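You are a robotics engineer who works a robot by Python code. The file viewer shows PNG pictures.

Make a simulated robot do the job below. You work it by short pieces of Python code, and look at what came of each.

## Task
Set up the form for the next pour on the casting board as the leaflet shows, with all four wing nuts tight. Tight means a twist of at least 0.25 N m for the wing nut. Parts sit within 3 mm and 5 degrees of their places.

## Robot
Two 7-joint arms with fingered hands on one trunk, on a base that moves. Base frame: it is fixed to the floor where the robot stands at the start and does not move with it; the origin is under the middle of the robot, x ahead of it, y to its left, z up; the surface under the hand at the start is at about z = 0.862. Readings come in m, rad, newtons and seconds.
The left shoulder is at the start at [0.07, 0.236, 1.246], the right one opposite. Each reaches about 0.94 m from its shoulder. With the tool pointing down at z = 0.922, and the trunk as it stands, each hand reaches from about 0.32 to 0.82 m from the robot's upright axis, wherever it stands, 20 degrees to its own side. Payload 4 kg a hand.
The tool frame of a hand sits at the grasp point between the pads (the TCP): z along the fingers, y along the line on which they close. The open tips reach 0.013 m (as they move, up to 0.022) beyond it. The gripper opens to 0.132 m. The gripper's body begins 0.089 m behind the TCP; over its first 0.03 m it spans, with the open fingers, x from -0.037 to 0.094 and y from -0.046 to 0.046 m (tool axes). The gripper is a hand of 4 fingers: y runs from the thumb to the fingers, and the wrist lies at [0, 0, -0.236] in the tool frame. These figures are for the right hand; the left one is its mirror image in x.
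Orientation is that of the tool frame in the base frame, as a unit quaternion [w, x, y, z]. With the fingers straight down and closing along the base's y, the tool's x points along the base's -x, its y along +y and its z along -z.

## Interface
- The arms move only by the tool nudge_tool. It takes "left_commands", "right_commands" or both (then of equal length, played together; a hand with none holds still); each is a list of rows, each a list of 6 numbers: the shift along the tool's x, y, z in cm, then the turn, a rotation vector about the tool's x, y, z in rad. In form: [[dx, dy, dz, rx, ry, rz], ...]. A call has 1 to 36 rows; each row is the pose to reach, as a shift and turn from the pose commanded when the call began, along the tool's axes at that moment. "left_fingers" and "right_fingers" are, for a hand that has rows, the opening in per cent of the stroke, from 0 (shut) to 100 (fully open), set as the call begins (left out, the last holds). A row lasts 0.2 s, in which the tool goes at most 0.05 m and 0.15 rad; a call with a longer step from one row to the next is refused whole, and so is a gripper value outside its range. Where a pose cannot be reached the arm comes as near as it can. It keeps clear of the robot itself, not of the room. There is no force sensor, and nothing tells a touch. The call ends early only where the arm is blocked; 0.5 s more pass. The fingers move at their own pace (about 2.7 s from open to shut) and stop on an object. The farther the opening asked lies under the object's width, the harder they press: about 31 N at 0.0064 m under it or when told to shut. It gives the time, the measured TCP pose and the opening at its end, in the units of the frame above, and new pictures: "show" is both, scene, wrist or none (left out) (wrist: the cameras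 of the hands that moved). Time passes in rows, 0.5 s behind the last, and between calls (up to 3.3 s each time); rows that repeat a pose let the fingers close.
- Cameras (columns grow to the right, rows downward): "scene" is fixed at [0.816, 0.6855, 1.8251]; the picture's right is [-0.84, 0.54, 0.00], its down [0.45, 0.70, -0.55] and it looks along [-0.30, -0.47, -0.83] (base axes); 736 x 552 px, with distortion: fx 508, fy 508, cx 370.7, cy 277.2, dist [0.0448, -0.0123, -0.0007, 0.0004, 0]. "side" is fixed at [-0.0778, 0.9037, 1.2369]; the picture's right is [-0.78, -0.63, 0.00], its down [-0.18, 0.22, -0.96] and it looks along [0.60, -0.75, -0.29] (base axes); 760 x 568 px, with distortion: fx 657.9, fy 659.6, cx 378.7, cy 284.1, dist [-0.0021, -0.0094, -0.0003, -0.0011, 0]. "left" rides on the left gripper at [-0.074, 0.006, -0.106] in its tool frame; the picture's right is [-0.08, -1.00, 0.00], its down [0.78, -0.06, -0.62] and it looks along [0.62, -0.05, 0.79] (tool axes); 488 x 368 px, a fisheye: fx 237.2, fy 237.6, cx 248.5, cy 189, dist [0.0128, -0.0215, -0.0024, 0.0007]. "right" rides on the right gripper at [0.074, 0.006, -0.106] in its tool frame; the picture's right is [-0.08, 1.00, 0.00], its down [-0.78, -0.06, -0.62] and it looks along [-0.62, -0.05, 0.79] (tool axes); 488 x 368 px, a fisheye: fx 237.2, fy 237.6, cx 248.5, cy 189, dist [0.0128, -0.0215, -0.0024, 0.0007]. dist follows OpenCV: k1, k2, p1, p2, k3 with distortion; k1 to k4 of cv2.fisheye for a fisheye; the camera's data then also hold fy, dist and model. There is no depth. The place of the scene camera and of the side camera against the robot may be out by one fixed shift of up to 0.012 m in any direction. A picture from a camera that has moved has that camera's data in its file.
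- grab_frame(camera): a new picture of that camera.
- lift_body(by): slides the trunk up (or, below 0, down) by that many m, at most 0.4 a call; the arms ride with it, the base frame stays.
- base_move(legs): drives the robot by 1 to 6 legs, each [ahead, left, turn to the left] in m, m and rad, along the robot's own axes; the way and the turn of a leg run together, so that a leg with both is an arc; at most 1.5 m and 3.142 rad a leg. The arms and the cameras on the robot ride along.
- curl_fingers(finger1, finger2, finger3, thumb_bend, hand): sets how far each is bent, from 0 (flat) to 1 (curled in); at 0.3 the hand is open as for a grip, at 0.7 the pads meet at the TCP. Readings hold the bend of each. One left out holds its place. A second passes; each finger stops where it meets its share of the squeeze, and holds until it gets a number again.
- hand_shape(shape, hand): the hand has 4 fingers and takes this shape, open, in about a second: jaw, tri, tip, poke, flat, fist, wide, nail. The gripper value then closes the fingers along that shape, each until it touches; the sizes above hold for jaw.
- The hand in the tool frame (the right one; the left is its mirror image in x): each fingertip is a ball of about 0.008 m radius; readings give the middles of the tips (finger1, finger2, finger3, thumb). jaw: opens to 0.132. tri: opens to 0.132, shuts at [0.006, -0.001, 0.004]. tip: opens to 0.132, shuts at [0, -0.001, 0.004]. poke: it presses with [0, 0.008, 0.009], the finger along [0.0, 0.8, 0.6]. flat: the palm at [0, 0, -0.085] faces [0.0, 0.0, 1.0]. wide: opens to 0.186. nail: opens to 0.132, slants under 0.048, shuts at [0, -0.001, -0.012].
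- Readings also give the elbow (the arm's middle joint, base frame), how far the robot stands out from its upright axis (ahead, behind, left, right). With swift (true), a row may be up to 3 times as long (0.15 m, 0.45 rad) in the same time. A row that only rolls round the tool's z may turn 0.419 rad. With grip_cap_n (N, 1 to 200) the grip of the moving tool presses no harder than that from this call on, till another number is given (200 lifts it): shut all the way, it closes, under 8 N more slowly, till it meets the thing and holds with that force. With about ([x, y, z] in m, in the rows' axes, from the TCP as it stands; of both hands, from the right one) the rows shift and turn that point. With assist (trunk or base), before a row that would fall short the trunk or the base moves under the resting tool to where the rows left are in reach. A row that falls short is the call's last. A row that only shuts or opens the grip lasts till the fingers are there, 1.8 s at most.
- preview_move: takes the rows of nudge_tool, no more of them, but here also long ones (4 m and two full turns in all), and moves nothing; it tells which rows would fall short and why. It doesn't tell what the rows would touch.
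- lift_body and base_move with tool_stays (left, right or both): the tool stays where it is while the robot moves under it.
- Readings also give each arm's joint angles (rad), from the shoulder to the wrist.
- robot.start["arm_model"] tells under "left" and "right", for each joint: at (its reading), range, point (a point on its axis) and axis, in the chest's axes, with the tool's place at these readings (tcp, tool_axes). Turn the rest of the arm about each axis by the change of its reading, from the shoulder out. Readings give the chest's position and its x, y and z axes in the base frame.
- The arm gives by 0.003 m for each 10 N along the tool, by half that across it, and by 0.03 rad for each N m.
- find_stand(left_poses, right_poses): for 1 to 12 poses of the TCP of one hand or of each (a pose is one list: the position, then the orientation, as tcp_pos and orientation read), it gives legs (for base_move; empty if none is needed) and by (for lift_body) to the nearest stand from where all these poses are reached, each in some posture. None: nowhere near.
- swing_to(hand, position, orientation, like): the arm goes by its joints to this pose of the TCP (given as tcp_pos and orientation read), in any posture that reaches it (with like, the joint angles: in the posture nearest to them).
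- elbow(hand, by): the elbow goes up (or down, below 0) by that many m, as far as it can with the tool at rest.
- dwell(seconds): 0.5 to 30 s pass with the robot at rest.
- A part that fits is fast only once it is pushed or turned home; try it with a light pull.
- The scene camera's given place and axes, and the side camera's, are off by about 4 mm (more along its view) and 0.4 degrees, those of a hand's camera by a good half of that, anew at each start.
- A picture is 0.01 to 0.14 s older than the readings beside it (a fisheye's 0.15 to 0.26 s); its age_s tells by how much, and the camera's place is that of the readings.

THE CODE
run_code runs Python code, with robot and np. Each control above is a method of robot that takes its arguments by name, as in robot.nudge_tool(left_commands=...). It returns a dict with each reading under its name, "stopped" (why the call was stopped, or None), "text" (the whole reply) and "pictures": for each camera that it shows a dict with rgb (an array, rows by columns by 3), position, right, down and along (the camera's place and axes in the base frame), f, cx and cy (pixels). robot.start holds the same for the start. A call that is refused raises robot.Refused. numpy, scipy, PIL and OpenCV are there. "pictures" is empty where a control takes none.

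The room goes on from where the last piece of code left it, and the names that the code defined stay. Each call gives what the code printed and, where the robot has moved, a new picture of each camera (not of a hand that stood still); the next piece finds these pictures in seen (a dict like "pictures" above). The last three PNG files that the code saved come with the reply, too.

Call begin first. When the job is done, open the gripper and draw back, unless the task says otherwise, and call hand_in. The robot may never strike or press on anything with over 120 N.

Request:
begin()

```text
The code runs in /workdir/runs/start0.
time: 0.0
left_tcp_pos: [0.4149, 0.2505, 1.1767]
left_orientation: [0.0, -0.001, 1.0, 0.0]
left_gripper_width: 0.1319
left_shape: jaw
left_bend: [0.3, 0.3, 0.3, 0.3]
left_fingertips: [[-0.0226, 0.0745, 0.0048], [-0.0009, 0.0741, 0.0051], [0.0231, 0.0741, 0.0046], [-0.0004, -0.0761, 0.0044]]
left_joint angles: [-0.194, 2.557, 0.572, 2.142, -1.035, 0.86, -1.916]
left_elbow: [0.1503, 0.4125, 1.5333]
right_tcp_pos: [0.3358, -0.0302, 1.2199]
right_orientation: [-0.002, 0.0, 1.0, 0.001]
right_gripper_width: 0.132
right_shape: jaw
right_bend: [0.3, 0.3, 0.3, 0.3]
right_fingertips: [[0.0235, 0.074, 0.005], [-0.0005, 0.0744, 0.0047], [-0.0238, 0.074, 0.0052], [-0.0003, -0.0753, 0.0035]]
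right_joint angles: [2.433, 0.351, -1.517, 2.056, -1.459, 0.876, 1.782]
right_elbow: [0.2895, -0.3242, 1.5009]
trunk travel left (down, up): [-0.725, 0.215]
robot x, y, heading: [0.0012, 0.0004, 0.002]
stands out: [0.516, 0.288, 0.495, 0.383]
chest position: [0.0026, 0.0002, 1.2466]
chest axes: [[1.0, 0.0, -0.0025], [0.0, 1.0, -0.0007], [0.0025, 0.0007, 1.0]]
at 0 s; pictures: scene, right, left, side
```

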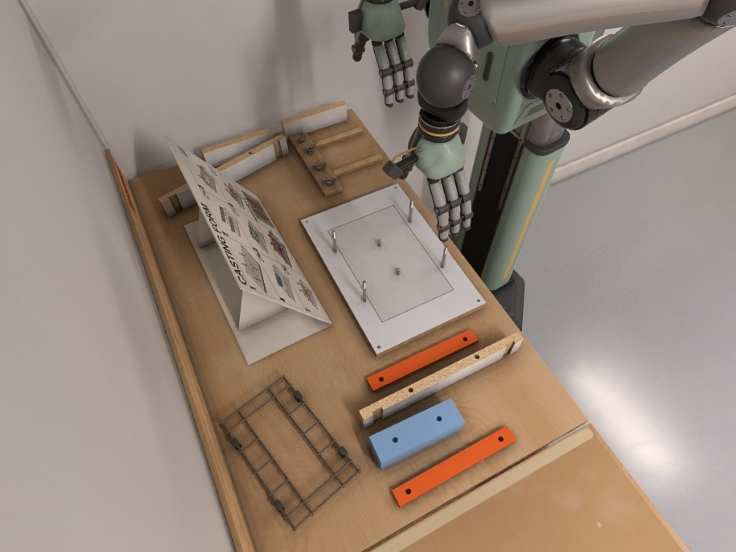

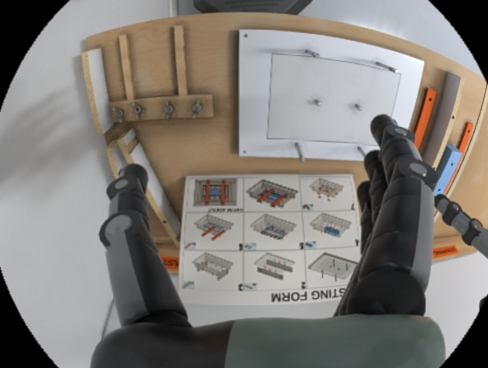

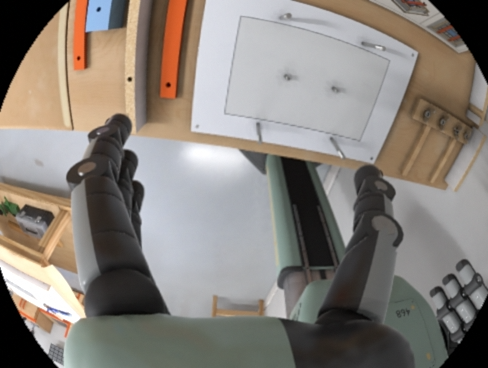

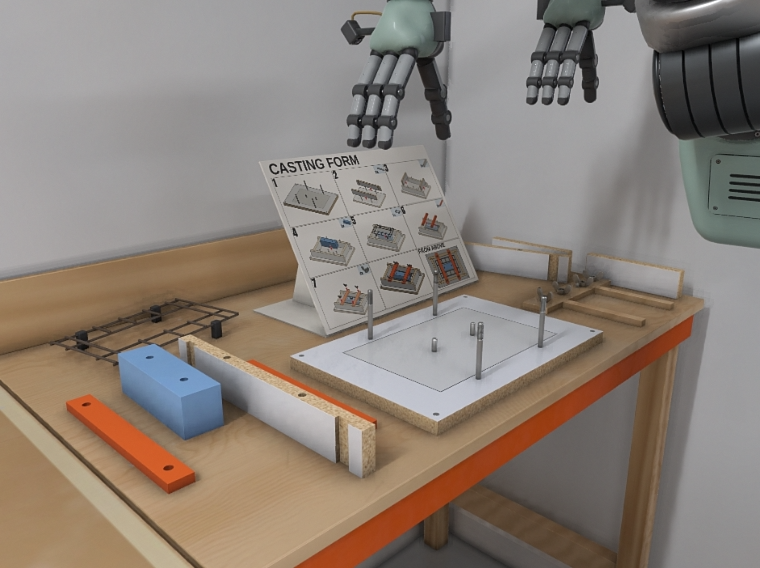

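```python
import numpy as np, cv2, json
from PIL import Image
print(robot.start.keys())
for k,v in robot.start.items():
    if k not in('pictures','text'): print(k, v)
for c,p in robot.start['pictures'].items():
    print(c,{k:(v if k!='rgb' else v.shape) for k,v in p.items()})
def crop(p,box,s,name):
    im=p['rgb'] if isinstance(p,dict) else p
    x0,y0,x1,y1=box
    c=im[y0:y1,x0:x1]
    c=cv2.resize(c,None,fx=s,fy=s,interpolation=cv2.INTER_CUBIC)
    Image.fromarray(c).save(name)
P=robot.start['pictures']
crop(P['side'],(250,135,490,345),5,'a.png')
crop(np.ascontiguousarray(P['right']['rgb'][::-1,::-1]),(110,50,330,210),5,'b.png')
crop(P['scene'],(130,80,430,320),4,'c.png')
```

```text
dict_keys(['stopped', 'text', 'time', 'left_tcp_pos', 'left_orientation', 'left_gripper_width', 'left_shape', 'left_bend', 'left_fingertips', 'left_joint angles', 'left_elbow', 'right_tcp_pos', 'right_orientation', 'right_gripper_width', 'right_shape', 'right_bend', 'right_fingertips', 'right_joint angles', 'right_elbow', 'trunk travel left (down, up)', 'robot x, y, heading', 'stands out', 'chest position', 'chest axes', 'pictures', 'arm_model'])
stopped None
time 0.0
left_tcp_pos [0.4149, 0.2505, 1.1767]
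left_orientation [0.0, -0.001, 1.0, 0.0]
left_gripper_width 0.1319
left_shape jaw
left_bend [0.3, 0.3, 0.3, 0.3]
left_fingertips [[-0.0226, 0.0745, 0.0048], [-0.0009, 0.0741, 0.0051], [0.0231, 0.0741, 0.0046], [-0.0004, -0.0761, 0.0044]]
left_joint angles [-0.194, 2.557, 0.572, 2.142, -1.035, 0.86, -1.916]
left_elbow [0.1503, 0.4125, 1.5333]
right_tcp_pos [0.3358, -0.0302, 1.2199]
right_orientation [-0.002, 0.0, 1.0, 0.001]
right_gripper_width 0.132
right_shape jaw
right_bend [0.3, 0.3, 0.3, 0.3]
right_fingertips [[0.0235, 0.074, 0.005], [-0.0005, 0.0744, 0.0047], [-0.0238, 0.074, 0.0052], [-0.0003, -0.0753, 0.0035]]
right_joint angles [2.433, 0.351, -1.517, 2.056, -1.459, 0.876, 1.782]
right_elbow [0.2895, -0.3242, 1.5009]
trunk travel left (down, up) [-0.725, 0.215]
robot x, y, heading [0.0012, 0.0004, 0.002]
stands out [0.516, 0.288, 0.495, 0.383]
chest position [0.0026, 0.0002, 1.2466]
chest axes [[1.0, 0.0, -0.0025], [0.0, 1.0, -0.0007], [0.0025, 0.0007, 1.0]]
arm_model {'left': {'at': [-0.19356, 2.55691, 0.5716, 2.14152, -1.03515, 0.86097, -1.9155], 'range': [[-1.15192, 2.96706], [-0.40143, 2.56563], [-2.56563, 2.56563], [0.03491, 2.51327], [-1.46608, 1.46608], [-2.00713, 2.00713], [-3.00197, 3.00197]], 'point': [[0.0669, 0.1614, 0.0006], [0.0669, 0.2346, 0.0006], [0.0834, 0.2921, 0.086], [0.1495, 0.412, 0.2893], [0.3528, 0.229, 0.2206], [0.409, 0.2493, 0.1698], [0.4092, 0.2493, 0.1148]], 'axis': [[0.0, -1.0, -0.0007], [0.9818, 0.0001, -0.1898], [-0.1583, -0.5513, -0.8191], [0.4431, 0.7017, -0.5579], [-0.6099, -0.2201, -0.7613], [-0.3388, 0.9408, -0.0006], [-0.0042, -0.0009, 1.0]], 'slides': [False, False, False, False, False, False, False], 'tcp': [0.41, 0.2495, -0.0666], 'tool_axes': [[-1.0, -0.0009, -0.0042], [-0.0009, 1.0, 0.0009], [0.0042, 0.0009, -1.0]]}, 'right':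 {'at': [2.43281, 0.35011, -1.51617, 2.056, -1.45944, 0.87546, 1.7825], 'range': [[-1.15192, 2.96706], [-0.40143, 2.56563], [-2.56563, 2.56563], [0.03491, 2.51327], [-1.46608, 1.46608], [-2.00713, 2.00713], [-3.00197, 3.00197]], 'point': [[0.0669, -0.1631, 0.0003], [0.0669, -0.2364, 0.0003], [0.1304, -0.2722, 0.0747], [0.2843, -0.3263, 0.2577], [0.269, -0.0448, 0.2621], [0.3281, -0.0321, 0.2121], [0.3283, -0.0321, 0.1571]], 'axis': [[0.0, -1.0, -0.0007], [0.7608, 0.0005, -0.649], [0.6096, -0.3435, 0.7144], [-0.7718, -0.0517, 0.6337], [0.6235, 0.1334, 0.7703], [-0.2094, 0.9778, 0.0002], [0.0038, 0.001, -1.0]], 'slides': [False, False, False, False, False, False, False], 'tcp': [0.329, -0.0319, -0.0243], 'tool_axes': [[-1.0, 0.0007, -0.0038], [0.0007, 1.0, 0.001], [0.0038, 0.001, -1.0]]}}
scene {'position': array([0.816 , 0.6855, 1.8251]), 'right': array([-0.8439,  0.5365,  0.    ]), 'down': array([ 0.4471,  0.7033, -0.5526]), 'along': array([-0.2965, -0.4664, -0.8334]), 'f': 508.0, 'cx': 370.7, 'cy': 277.2, 'fy': 508.0, 'dist': array([ 0.0448, -0.0123, -0.0007,  0.0004,  0.    ]), 'model': 'radial', 'age_s': 0.073, 'rgb': (552, 736, 3)}
right {'position': array([ 0.2618, -0.0241,  1.3257]), 'right': array([7.70e-02, 9.97e-01, 3.00e-04]), 'down': array([ 0.7852, -0.0608,  0.6163]), 'along': array([ 0.6145, -0.0473, -0.7875]), 'f': 237.2, 'cx': 248.5, 'cy': 189.0, 'fy': 237.6, 'dist': array([ 0.0128, -0.0215, -0.0024,  0.0007]), 'model': 'fisheye', 'age_s': 0.186, 'rgb': (368, 488, 3)}
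left {'position': array([0.4902, 0.2571, 1.2813]), 'right': array([ 0.0781, -0.9969, -0.0018]), 'down': array([-0.7851, -0.0627,  0.6162]), 'along': array([-0.6144, -0.0466, -0.7876]), 'f': 237.2, 'cx': 248.5, 'cy': 189.0, 'fy': 237.6, 'dist': array([ 0.0128, -0.0215, -0.0024,  0.0007]), 'model': 'fisheye', 'age_s': 0.184, 'rgb': (368, 488, 3)}
side {'position': array([-0.0778,  0.9037,  1.2369]), 'right': array([-0.7789, -0.6271,  0.    ]), 'down': array([-0.1808,  0.2246, -0.9575]), 'along': array([ 0.6005, -0.7458, -0.2884]), 'f': 657.9, 'cx': 378.7, 'cy': 284.1, 'fy': 659.6, 'dist': array([-0.0021, -0.0094, -0.0003, -0.0011,  0.    ]), 'model': 'radial', 'age_s': 0.073, 'rgb': (568, 760, 3)}
at 0 s; pictures: a.png, b.png, c.png
```

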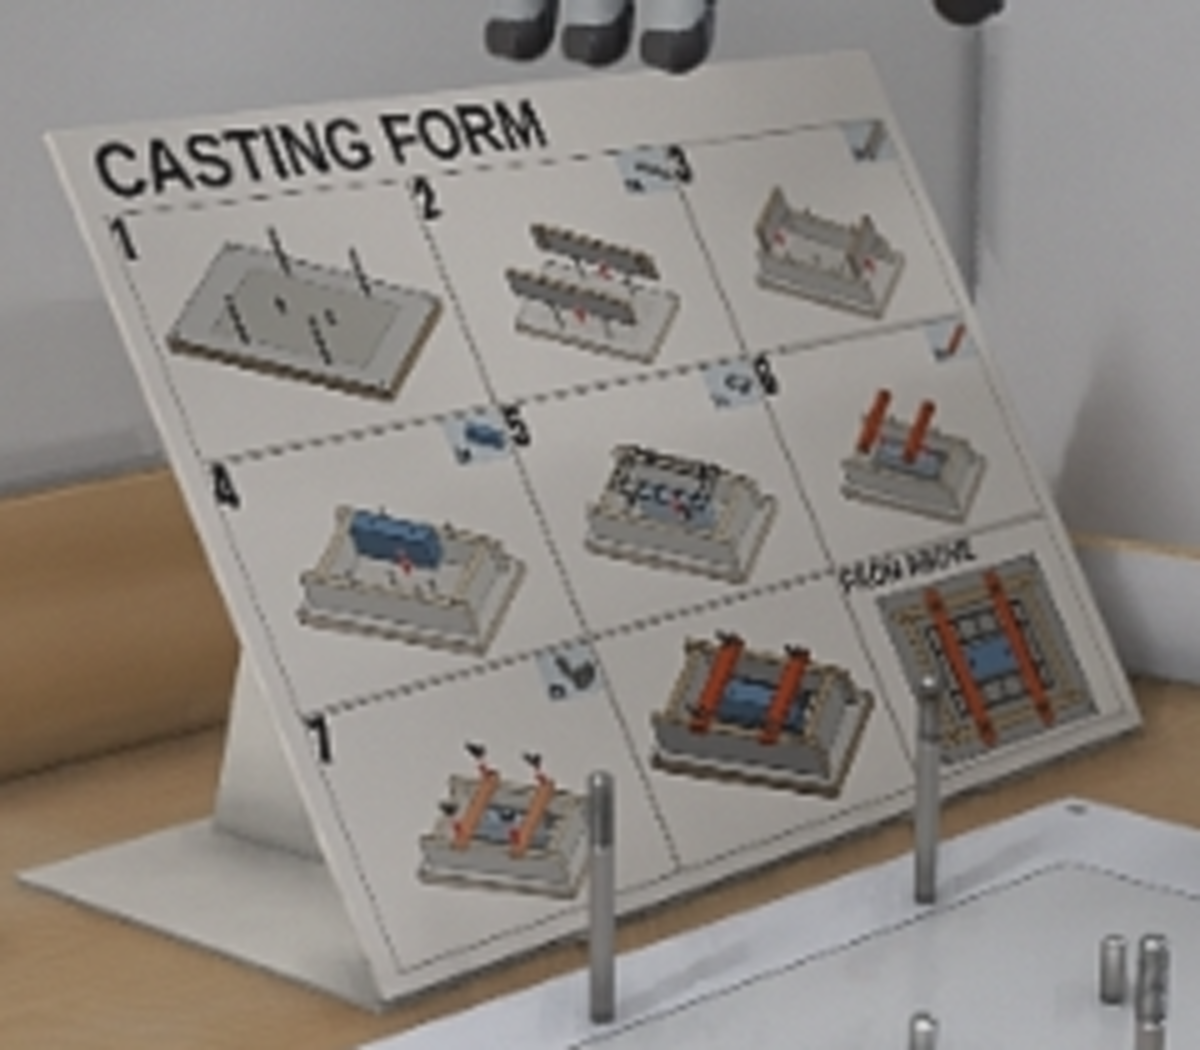

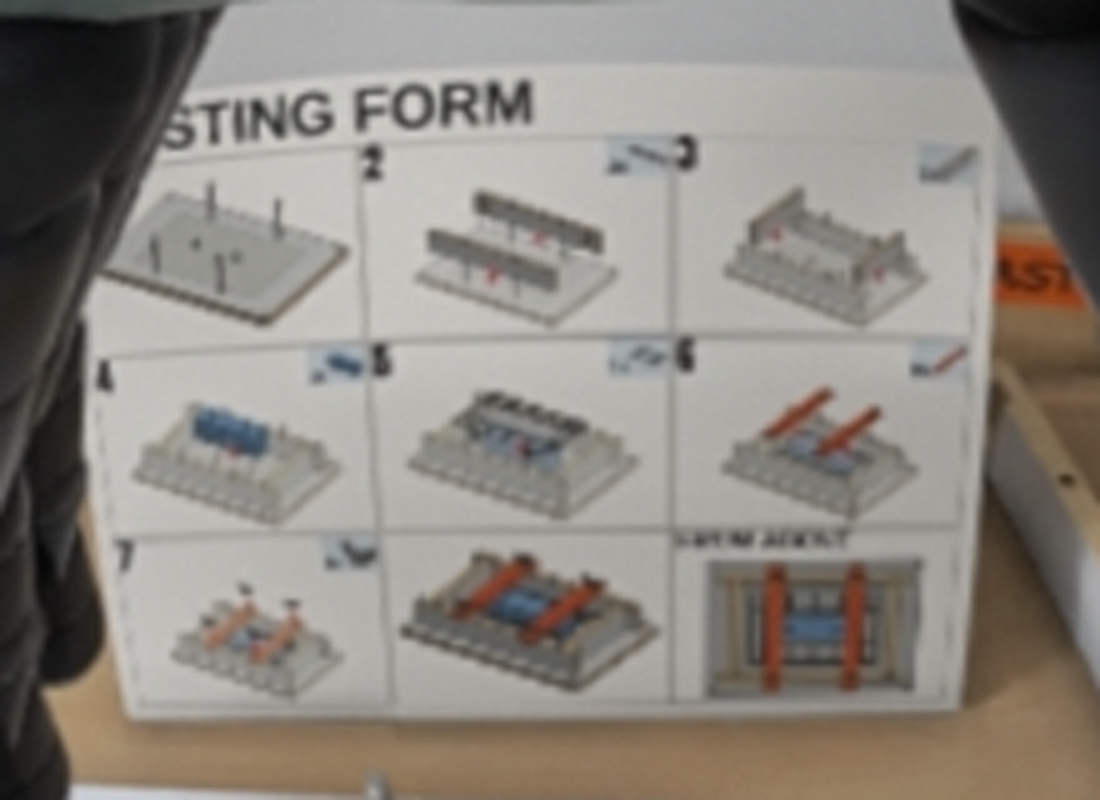

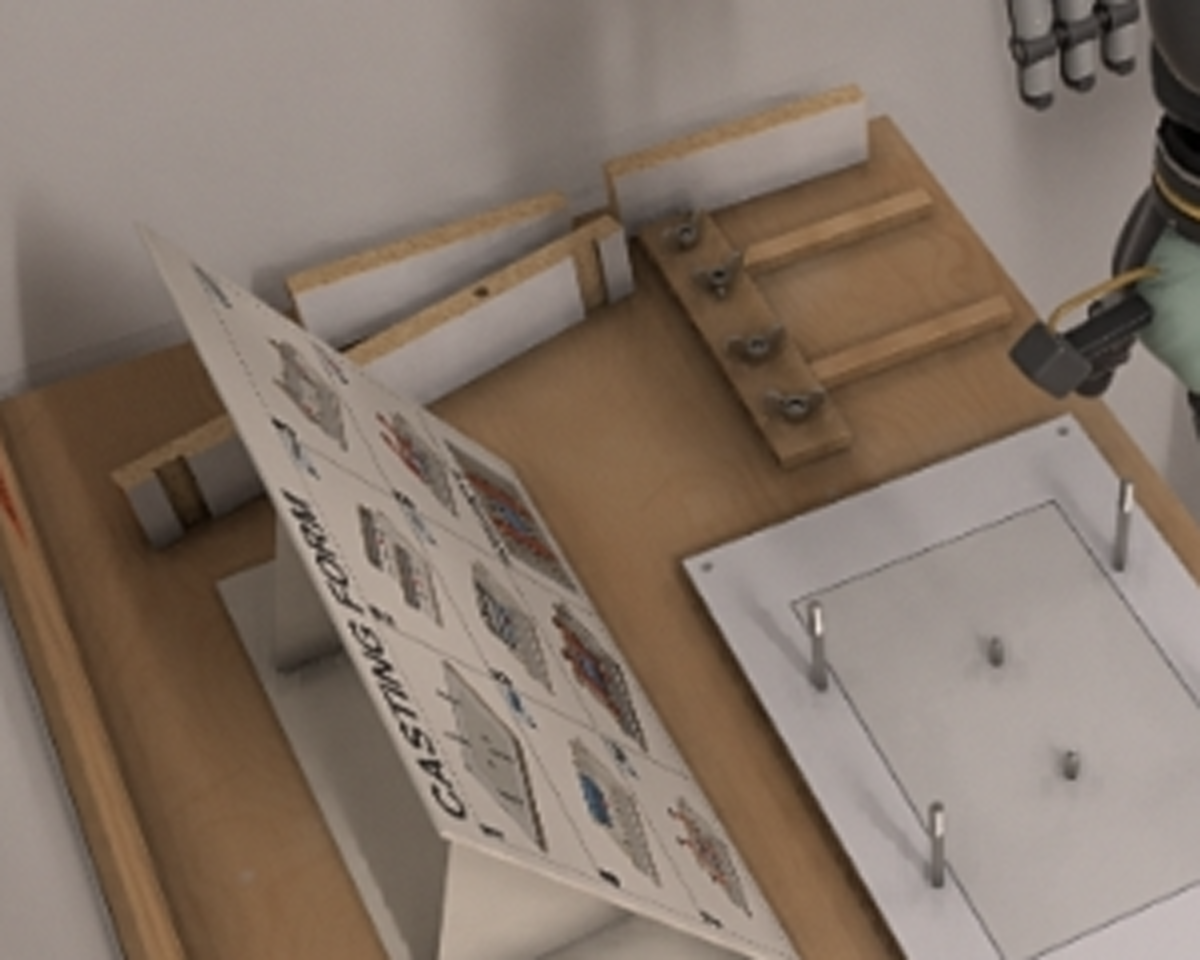

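```python
crop(P['scene'],(200,300,540,552),3.6,'a.png')
crop(P['side'],(30,280,400,510),3.4,'b.png')
crop(P['side'],(420,210,720,380),4,'c.png')
```

```text
at 0 s; pictures: a.png, b.png, c.png
```

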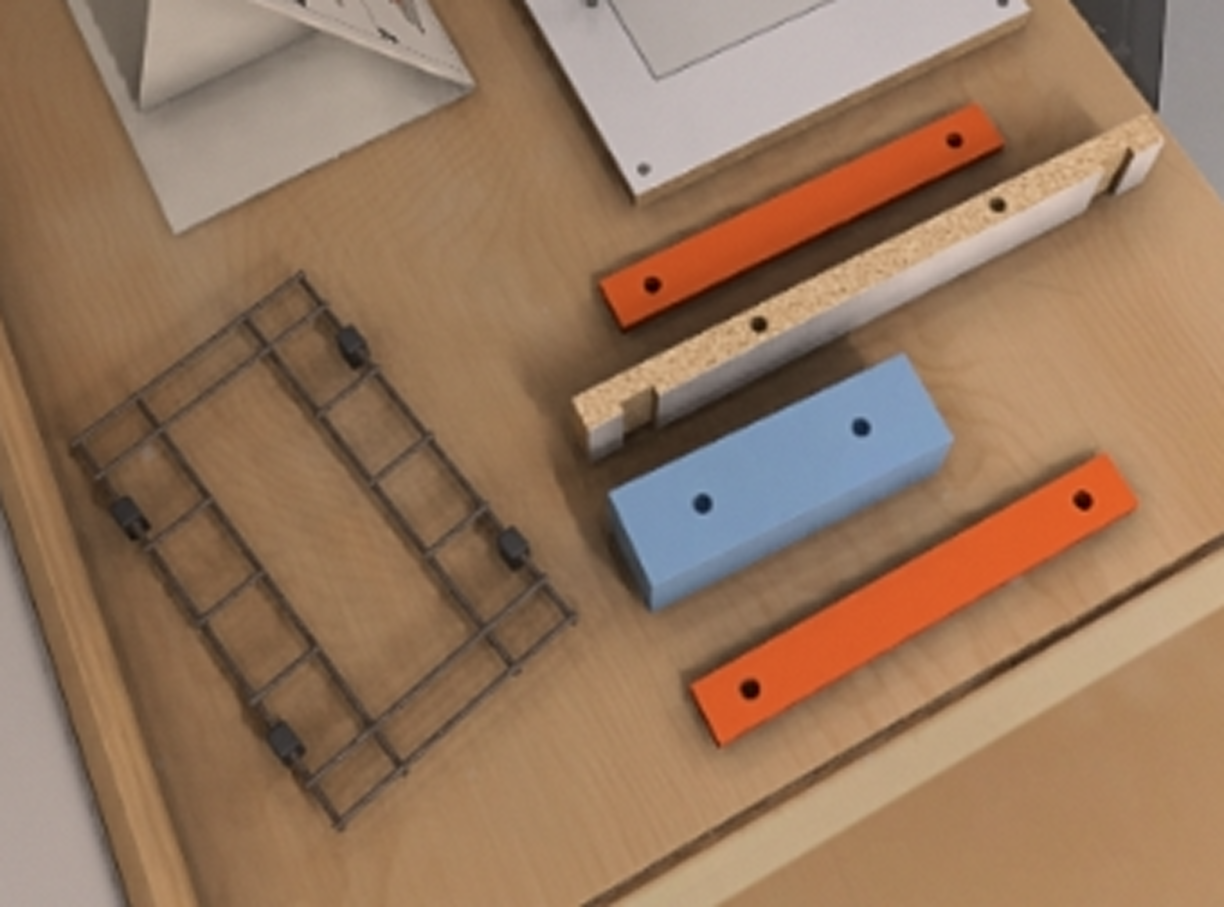

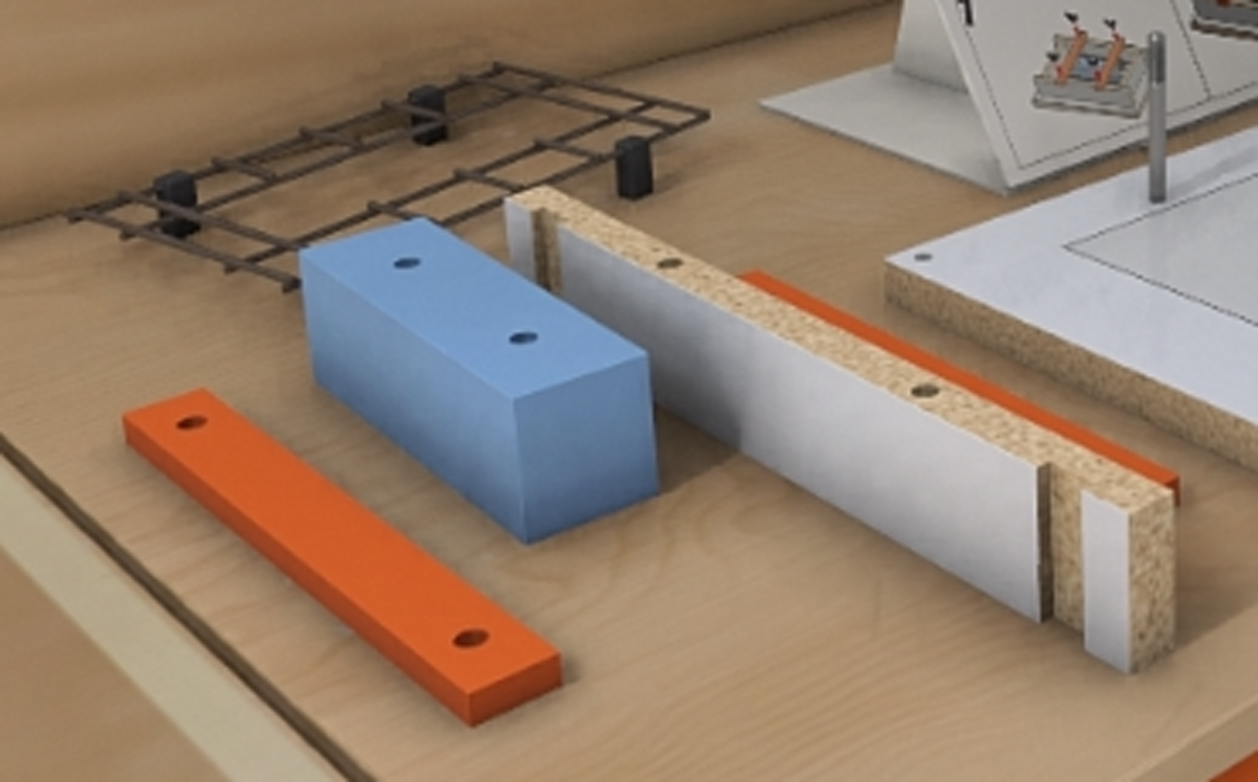

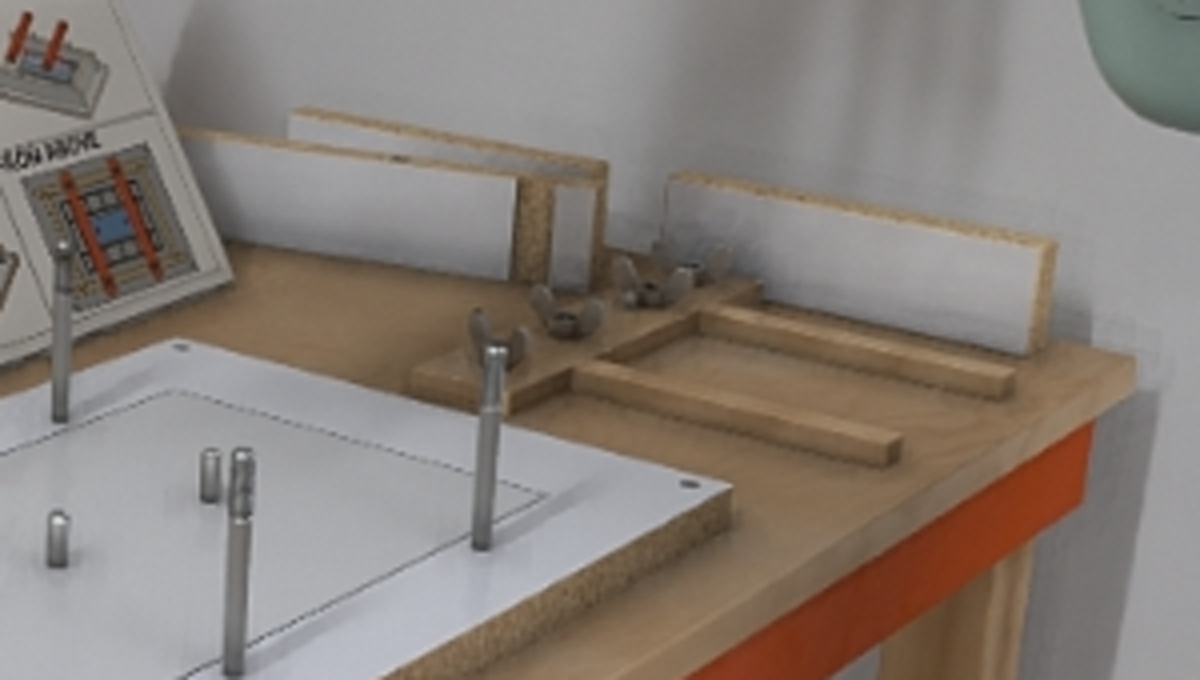

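```python
import time
from scipy.spatial.transform import Rotation as Rot
from scipy.optimize import least_squares
np.set_printoptions(precision=4,suppress=True,linewidth=160)
def camR(p): return np.array([p['right'],p['down'],p['along']],float)
def Kof(p): return np.array([[p['f'],0,p['cx']],[0,p['fy'],p['cy']],[0,0,1.]])
def proj(p,X):
    X=np.asarray(X,float); sh=X.shape; X=X.reshape(-1,3)
    c=(X-p['position'])@camR(p).T
    d=p['dist']
    if p['model']=='fisheye':
        r=np.hypot(c[:,0],c[:,1])+1e-12; th=np.arctan2(r,c[:,2])
        td=th*(1+d[0]*th**2+d[1]*th**4+d[2]*th**6+d[3]*th**8)
        x=c[:,0]/r*td; y=c[:,1]/r*td
    else:
        a=c[:,0]/c[:,2]; b=c[:,1]/c[:,2]; r2=a*a+b*b
        k=1+d[0]*r2+d[1]*r2**2+d[4]*r2**3
        x=a*k+2*d[2]*a*b+d[3]*(r2+2*a*a); y=b*k+d[2]*(r2+2*b*b)+2*d[3]*a*b
    return np.stack([p['f']*x+p['cx'],p['fy']*y+p['cy']],-1).reshape(sh[:-1]+(2,))
def ray(p,uv):
    uv=np.asarray(uv,float)
    d=p['dist']
    if p['model']=='fisheye':
        x=(uv[0]-p['cx'])/p['f']; y=(uv[1]-p['cy'])/p['fy']; td=np.hypot(x,y)+1e-12; th=td
        for i in range(20): th=td/(1+d[0]*th**2+d[1]*th**4+d[2]*th**6+d[3]*th**8)
        v=np.array([x/td*np.sin(th),y/td*np.sin(th),np.cos(th)])
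    else:
        u=cv2.undistortPoints(uv.reshape(1,1,2),Kof(p),np.array(d,float)).ravel(); v=np.array([u[0],u[1],1.])
    v=np.linalg.solve(camR(p),v); return v/np.linalg.norm(v)
def onz(p,uv,z):
    r=ray(p,uv); return p['position']+r*(z-p['position'][2])/r[2]
def tri(*obs):
    A=np.zeros((3,3));b=np.zeros(3)
    for p,uv in obs:
        r=ray(p,uv); M=np.eye(3)-np.outer(r,r); A+=M; b+=M@p['position']
    X=np.linalg.solve(A,b)
    return X,[np.round(proj(p,X)-uv,1).tolist() for p,uv in obs]
S,D=P['scene'],P['side']
def A(u,v): return (200+(u+.5)/3.6-.5,300+(v+.5)/3.6-.5)
def B(u,v): return (30+(u+.5)/3.4-.5,280+(v+.5)/3.4-.5)
def C(u,v): return (130+(u+.5)/4-.5,80+(v+.5)/4-.5)
def E(u,v): return (420+(u+.5)/4-.5,210+(v+.5)/4-.5)
for n,a,b in [('bar2 far',A(750,689),B(191,423)),('bar2 near',A(1082,499),B(470,637)),('block far',A(702,503),B(406,263)),('block near',A(860,427),B(523,338)),('wall far',A(759,324),B(670,263)),('wall near',A(997,205),B(925,391)),('board screw',A(643,169),B(922,257)),
 ('screw far right',C(707,567),E(180,346)),('screw near right',C(1063,431),E(689,484)),('stud nr base',C(1119,568),E(481,548)),('stud nr top',C(1128,482),E(496,348)),('stud fr base',C(821,687),E(60,420)),('stud fr top',C(815,604),E(62,243)),
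 ('stud fl base',C(937,884),B(1157,200)),('stud fl top',C(936,805),B(1156,34)),('pin r top',C(995,640),E(210,452)),('pin l top',C(1071,753),E(58,513)),
 ('nut1',C(795,405),E(497,345)),('nut2',C(756,344),E(566,315)),('nut3',C(717,281),E(650,287)),('nut4',C(686,233),E(693,265)),
 ('endwall1 a',C(860,90),E(1050,243)),('endwall1 b',C(608,166),E(672,178)),('endwall2 a',C(562,197),E(603,163)),('endwall2 b',C(290,283),E(297,110)),('wall2 hole',C(481,292),E(400,158)),
 ('mesh c',A(302,274),B(708,115)),('mesh c',A(72,446),B(497,66)),('mesh c',A(340,826),B(72,216))]:
    print(n,*tri((S,a),(D,b)))
```

```text
bar2 far [0.6605 0.5626 0.8633] [[-0.4, -1.6], [-2.2, 0.8]]
bar2 near [0.4625 0.5797 0.8628] [[-0.2, -1.0], [-1.7, 0.8]]
block far [0.6381 0.4847 0.9055] [[-0.2, -1.6], [-2.1, 0.9]]
block near [0.5489 0.4962 0.9051] [[-0.2, -1.5], [-2.1, 1.0]]
wall far [0.5606 0.4236 0.9056] [[-0.1, -1.7], [-2.3, 1.2]]
wall near [0.4115 0.4374 0.9045] [[-0.1, -1.5], [-2.2, 1.3]]
board screw [0.5531 0.3011 0.8693] [[-0.0, -1.7], [-2.1, 1.3]]
screw far right [ 0.5165 -0.0767  0.8686] [[0.3, -2.1], [-2.3, 1.8]]
screw near right [ 0.2695 -0.054   0.8674] [[0.5, -1.9], [-2.5, 2.0]]
stud nr base [0.304  0.0582 0.8674] [[0.4, -2.1], [-2.8, 2.2]]
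stud nr top [0.3037 0.0585 0.9445] [[0.5, -2.1], [-2.7, 2.2]]
stud fr base [0.5036 0.0387 0.8679] [[0.3, -2.1], [-2.4, 1.8]]
stud fr top [0.5031 0.0403 0.9453] [[0.3, -1.9], [-2.1, 1.6]]
stud fl base [0.5185 0.1901 0.8686] [[0.1, -2.0], [-2.4, 1.6]]
stud fl top [0.5179 0.19   0.9462] [[0.2, -1.8], [-2.1, 1.4]]
pin r top [0.4076 0.0777 0.8873] [[0.3, -1.8], [-2.2, 1.7]]
pin l top [0.4159 0.1686 0.8883] [[0.2, -1.7], [-2.2, 1.6]]
nut1 [ 0.4036 -0.165   0.8693] [[0.4, -2.1], [-2.4, 2.0]]
nut2 [ 0.3979 -0.2263  0.8698] [[0.5, -2.2], [-2.4, 2.0]]
nut3 [ 0.3878 -0.2974  0.8673] [[0.7, -3.0], [-3.2, 2.7]]
nut4 [ 0.3849 -0.3474  0.8686] [[0.6, -2.4], [-2.6, 2.2]]
endwall1 a [ 0.2265 -0.3753  0.9017] [[0.7, -2.3], [-2.7, 2.3]]
endwall1 b [ 0.4156 -0.3957  0.9012] [[0.3, -1.3], [-1.3, 1.1]]
endwall2 a [ 0.4531 -0.3879  0.9022] [[0.6, -2.7], [-2.7, 2.4]]
endwall2 b [ 0.6414 -0.4032  0.9029] [[0.3, -2.0], [-1.7, 1.5]]
wall2 hole [ 0.5399 -0.3306  0.9035] [[0.4, -2.3], [-2.2, 1.9]]
mesh c [0.7476 0.255  0.8761] [[-0.0, -2.4], [-2.6, 1.4]]
mesh c [0.8912 0.2753 0.8768] [[-0.0, -2.9], [-2.8, 1.3]]
mesh c [0.8571 0.5098 0.877 ] [[-0.3, -2.1], [-2.4, 0.7]]
at 0 s; pictures: none, as the robot has not moved
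```

```python
print('baseboard',onz(S,(560,186),0),onz(S,(730,112),0))
print('table corner near right',tri((S,C(886,117)),(D,E(1136,357))))
print('table far right',onz(S,C(30,395),0.85))
print('table near left',onz(S,(588,422),0.85), onz(S,(365,551),0.85), onz(S,(250,551),0.85))
print('leaflet TL',tri((S,C(448,838)),(D,(259,161))))
print('leaflet TR',tri((S,C(137,222)),(D,(423,145))))
print('leaflet BL',tri((S,(331,323)),(D,(327,336))))
print('leaflet BR',tri((S,C(513,466)),(D,(478,280))))
print('leaflet base',tri((S,A(177,233)),(D,B(762,102))))
crop(S,(0,0,736,552),2,'a.png'); crop(D,(0,0,760,568),2,'b.png')
```

```text
baseboard [-0.8925 -0.2909  0.    ] [-2.0187 -0.199   0.    ]
table corner near right (array([ 0.1891, -0.4045,  0.8451]), [[0.8, -2.5], [-3.2, 2.6]])
table far right [ 0.8183 -0.449   0.85  ]
table near left [0.2962 0.6452 0.85  ] [0.774  0.6014 0.85  ] [0.9368 0.4971 0.85  ]
leaflet TL (array([0.7524, 0.1893, 1.1169]), [[0.3, -3.5], [-3.0, 2.0]])
leaflet TR (array([ 0.7287, -0.2384,  1.1146]), [[0.4, -2.9], [-2.1, 1.9]])
leaflet BL (array([0.6045, 0.1925, 0.853 ]), [[0.1, -1.6], [-1.8, 1.2]])
leaflet BR (array([ 0.577 , -0.2283,  0.8534]), [[0.3, -1.8], [-1.8, 1.5]])
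leaflet base (array([0.7943, 0.1831, 0.8529]), [[0.1, -2.7], [-2.8, 1.5]])
at 0 s; pictures: a.png, b.png
```

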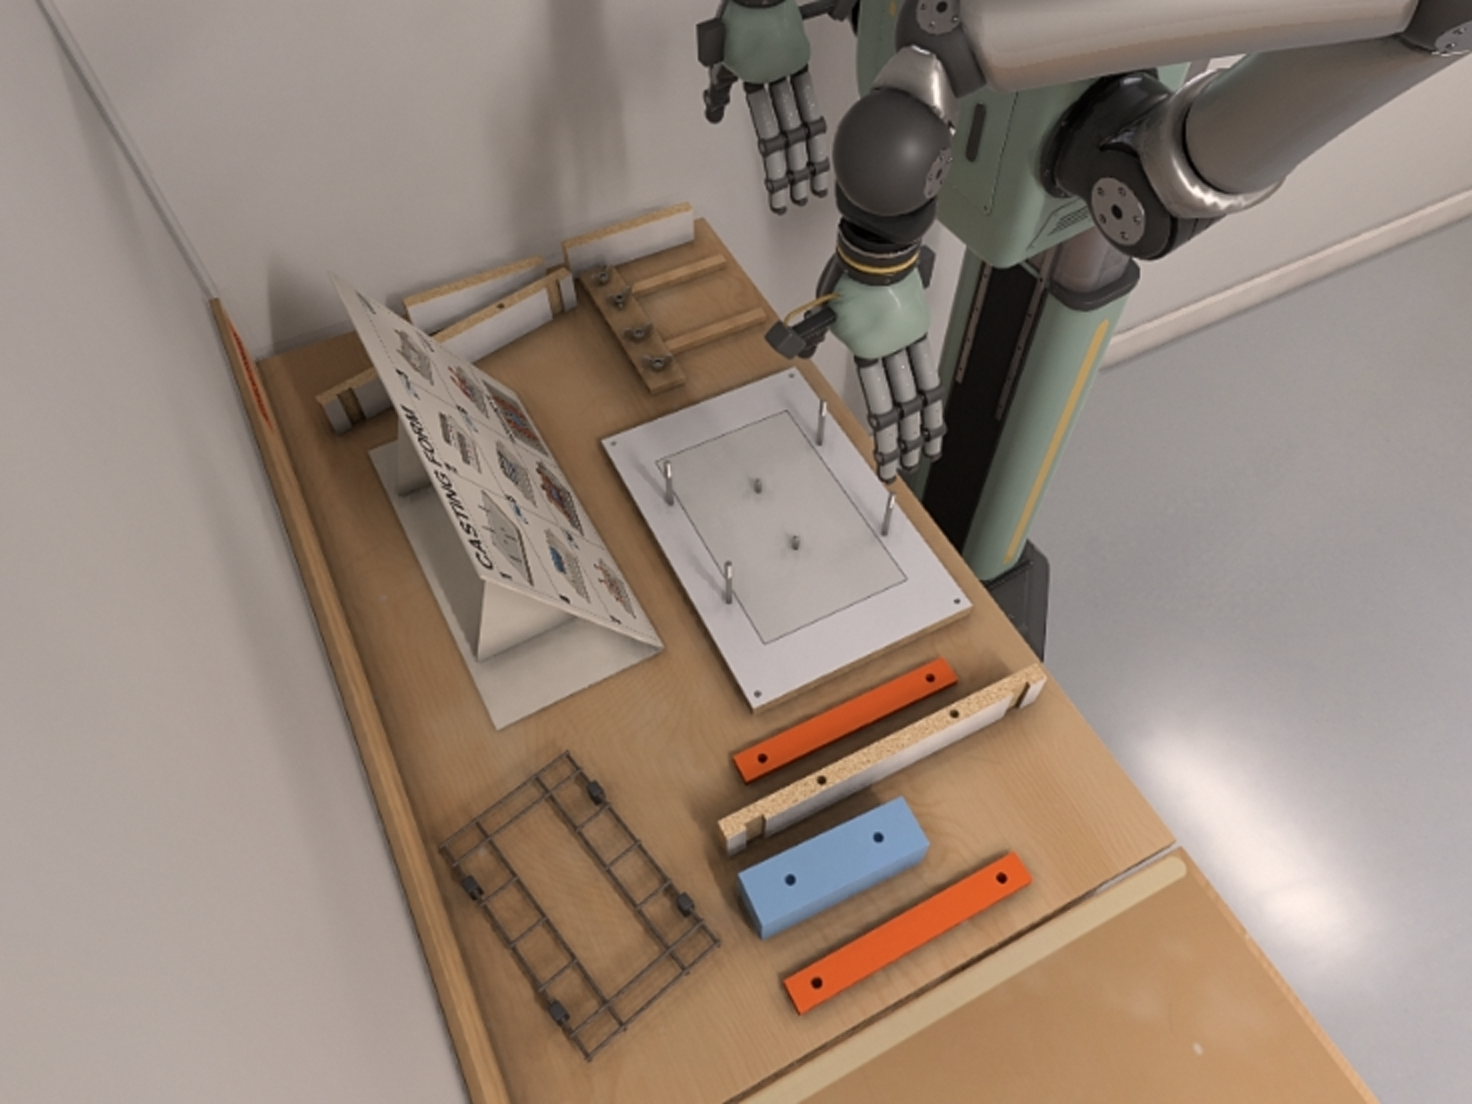

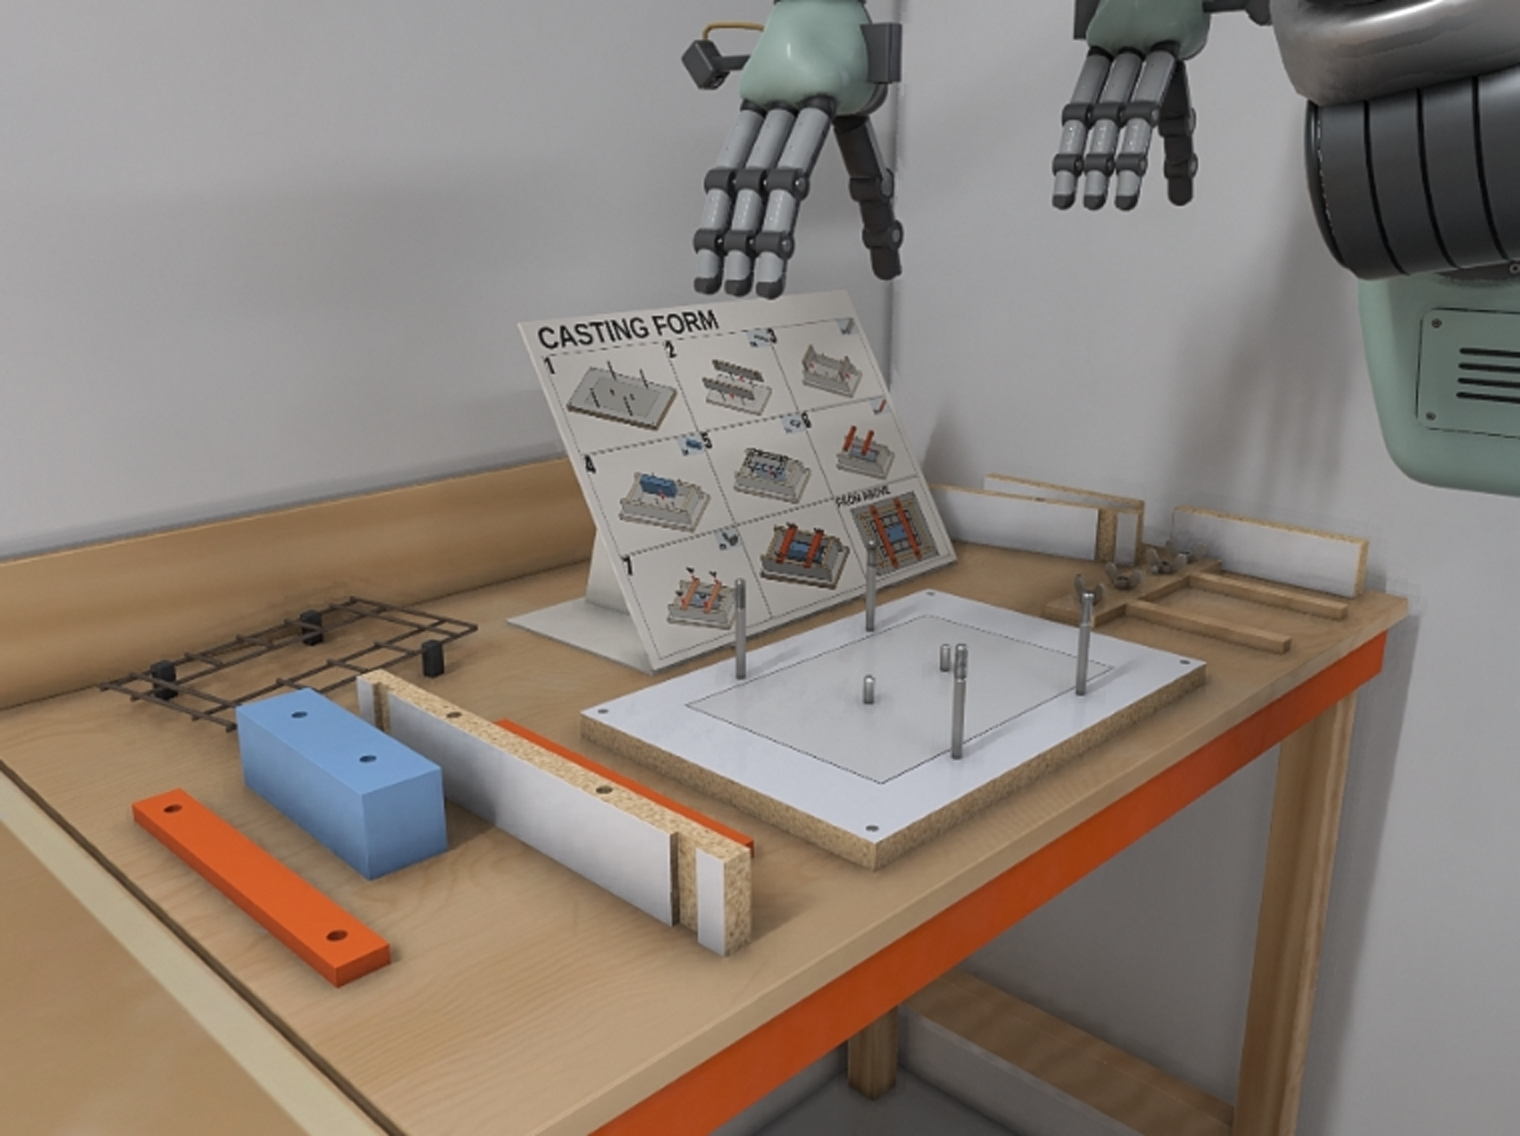

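```python
def q2R(q): return Rot.from_quat([q[1],q[2],q[3],q[0]]).as_matrix()
def R2q(R):
    q=Rot.from_matrix(R).as_quat(); return [float(q[3]),float(q[0]),float(q[1]),float(q[2])]
def rv(v): return Rot.from_rotvec(np.asarray(v,float)).as_matrix()
def lg(R): return Rot.from_matrix(R).as_rotvec()
def Rz(d): return rv([0,0,np.radians(d)])
def Ry(d): return rv([0,np.radians(d),0])
def Rx(d): return rv([np.radians(d),0,0])
R0=np.diag([-1.,1,-1])
def down(yaw): return Rz(yaw)@R0
st={'last':robot.start}
def meas(h,r=None):
    r=r or st['last']; return np.array(r[h+'_tcp_pos'],float),q2R(r[h+'_orientation'])
cmd={h:meas(h) for h in('left','right')}
def rows_to(p0,R0_,wps,step=0.03,rstep=0.1):
    rows=[];pa,Ra=p0,R0_
    for pb,Rb in wps:
        pb=np.asarray(pb,float)
        w=lg(Ra.T@Rb)
        n=max(1,int(np.ceil(max(np.linalg.norm(pb-pa)/step,np.linalg.norm(w)/rstep)-1e-9)))
        for i in range(1,n+1):
            rows.append((pa+(pb-pa)*i/n,Ra@rv(w*i/n)))
        pa,Ra=pb,Rb
    return rows
def rel(p0,R0_,poses): return [[float(x) for x in np.r_[100*R0_.T@(p-p0),lg(R0_.T@R)]] for p,R in poses]
def prev(h,*wps,step=0.05,rstep=0.15):
    p0,Rc=cmd[h]; poses=rows_to(p0,Rc,wps,step,rstep)
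    if len(poses)>36: poses=[(np.asarray(p,float),R) for p,R in wps]
    return robot.preview_move(**{h+'_commands':rel(p0,Rc,poses)})
r=prev('right',([0.50,-0.05,1.08],Ry(-20)@R0))
print(r)
```

```text
{'stopped': None, 'text': 'every row is in reach\nright fingertips at the last pose, as now bent (base frame): [[0.479, 0.023, 1.068], [0.5, 0.023, 1.076], [0.522, 0.023, 1.084], [0.5, -0.126, 1.077]]', 'every row is in reach': '', 'right fingertips at the last pose, as now bent (base frame)': [[0.479, 0.023, 1.068], [0.5, 0.023, 1.076], [0.522, 0.023, 1.084], [0.5, -0.126, 1.077]], 'pictures': {}}
at 0 s; pictures: scene, side
```

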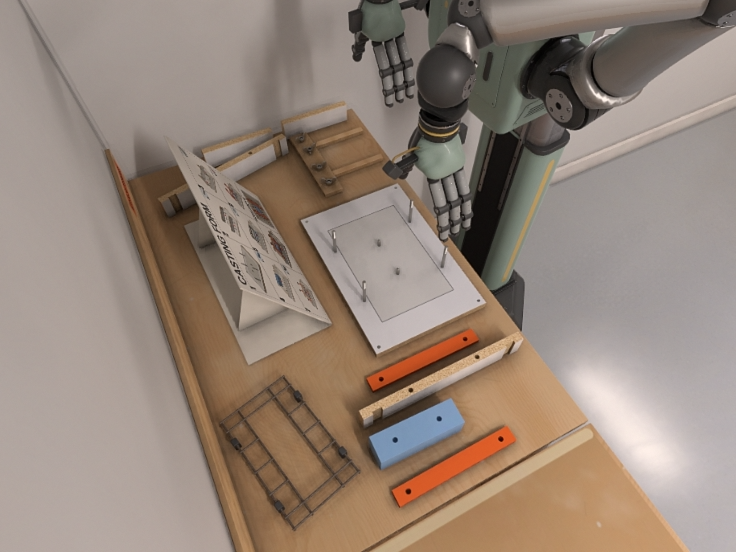

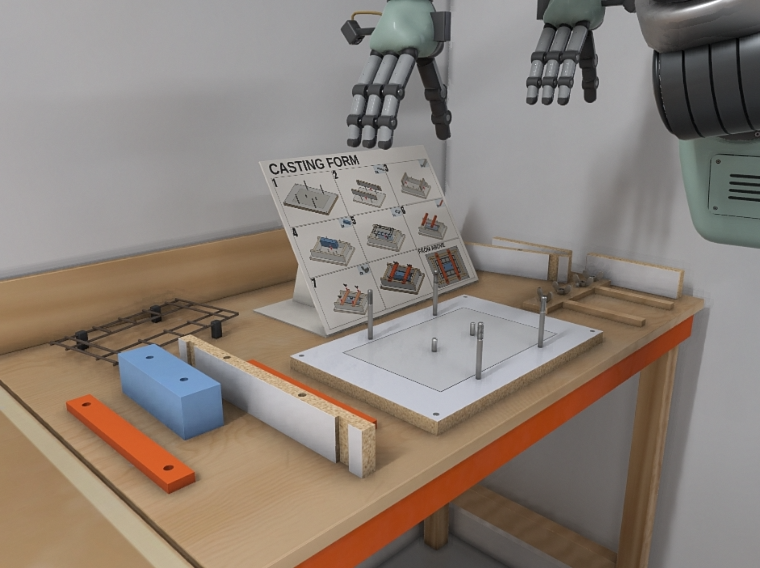

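```python
def brief(r):
    s=f"t={r['time']:.1f} stopped={r['stopped']}"
    for h in('left','right'):
        if h+'_tcp_pos' in r:
            p,R=meas(h,r); e=np.degrees(lg(R@cmd[h][1].T))
            s+=f"\n {h}: p={p} err_mm={np.round(1000*(p-cmd[h][0]),1)} rot_err={np.round(e,2)} w={r.get(h+'_gripper_width')} elbow={r.get(h+'_elbow')} q={r.get(h+'_joint angles')}"
    s+=f"\n base={r.get('robot x, y, heading')} out={r.get('stands out')} chest={r.get('chest position')}"
    print(s)
def upd(r,resync=()):
    d=dict(st['last']); d.update(r); st['last']=d
    for h in resync: cmd[h]=meas(h)
    return r
r=upd(robot.base_move(legs=[[-0.04,0.0,0],[0,0.15,0]]),('left','right'))
print(r['text'])
```

```text
time: 2.4
left_tcp_pos: [0.3763, 0.4033, 1.1751]
left_orientation: [-0.002, 0.001, 1.0, -0.003]
left_gripper_width: 0.1319
left_shape: jaw
left_bend: [0.3, 0.3, 0.3, 0.3]
left_fingertips: [[-0.0226, 0.0745, 0.0048], [-0.0009, 0.0741, 0.0051], [0.0231, 0.0741, 0.0046], [-0.0004, -0.0761, 0.0044]]
left_joint angles: [-0.195, 2.557, 0.571, 2.142, -1.035, 0.862, -1.916]
left_elbow: [0.1123, 0.5643, 1.5366]
right_tcp_pos: [0.2952, 0.1218, 1.2189]
right_orientation: [-0.001, 0.001, 1.0, -0.001]
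right_gripper_width: 0.132
right_shape: jaw
right_bend: [0.3, 0.3, 0.3, 0.3]
right_fingertips: [[0.0235, 0.074, 0.005], [-0.0005, 0.0744, 0.0047], [-0.0238, 0.074, 0.0052], [-0.0003, -0.0753, 0.0035]]
right_joint angles: [2.433, 0.349, -1.517, 2.054, -1.461, 0.876, 1.782]
right_elbow: [0.2456, -0.1743, 1.5031]
trunk travel left (down, up): [-0.725, 0.215]
robot x, y, heading: [-0.0421, 0.1511, 0.003]
stands out: [0.517, 0.288, 0.497, 0.381]
chest position: [-0.0371, 0.1526, 1.2452]
chest axes: [[1.0, -0.0022, -0.003], [0.0022, 1.0, -0.002], [0.003, 0.002, 1.0]]
at 2 s; pictures: scene, right, left, side
```

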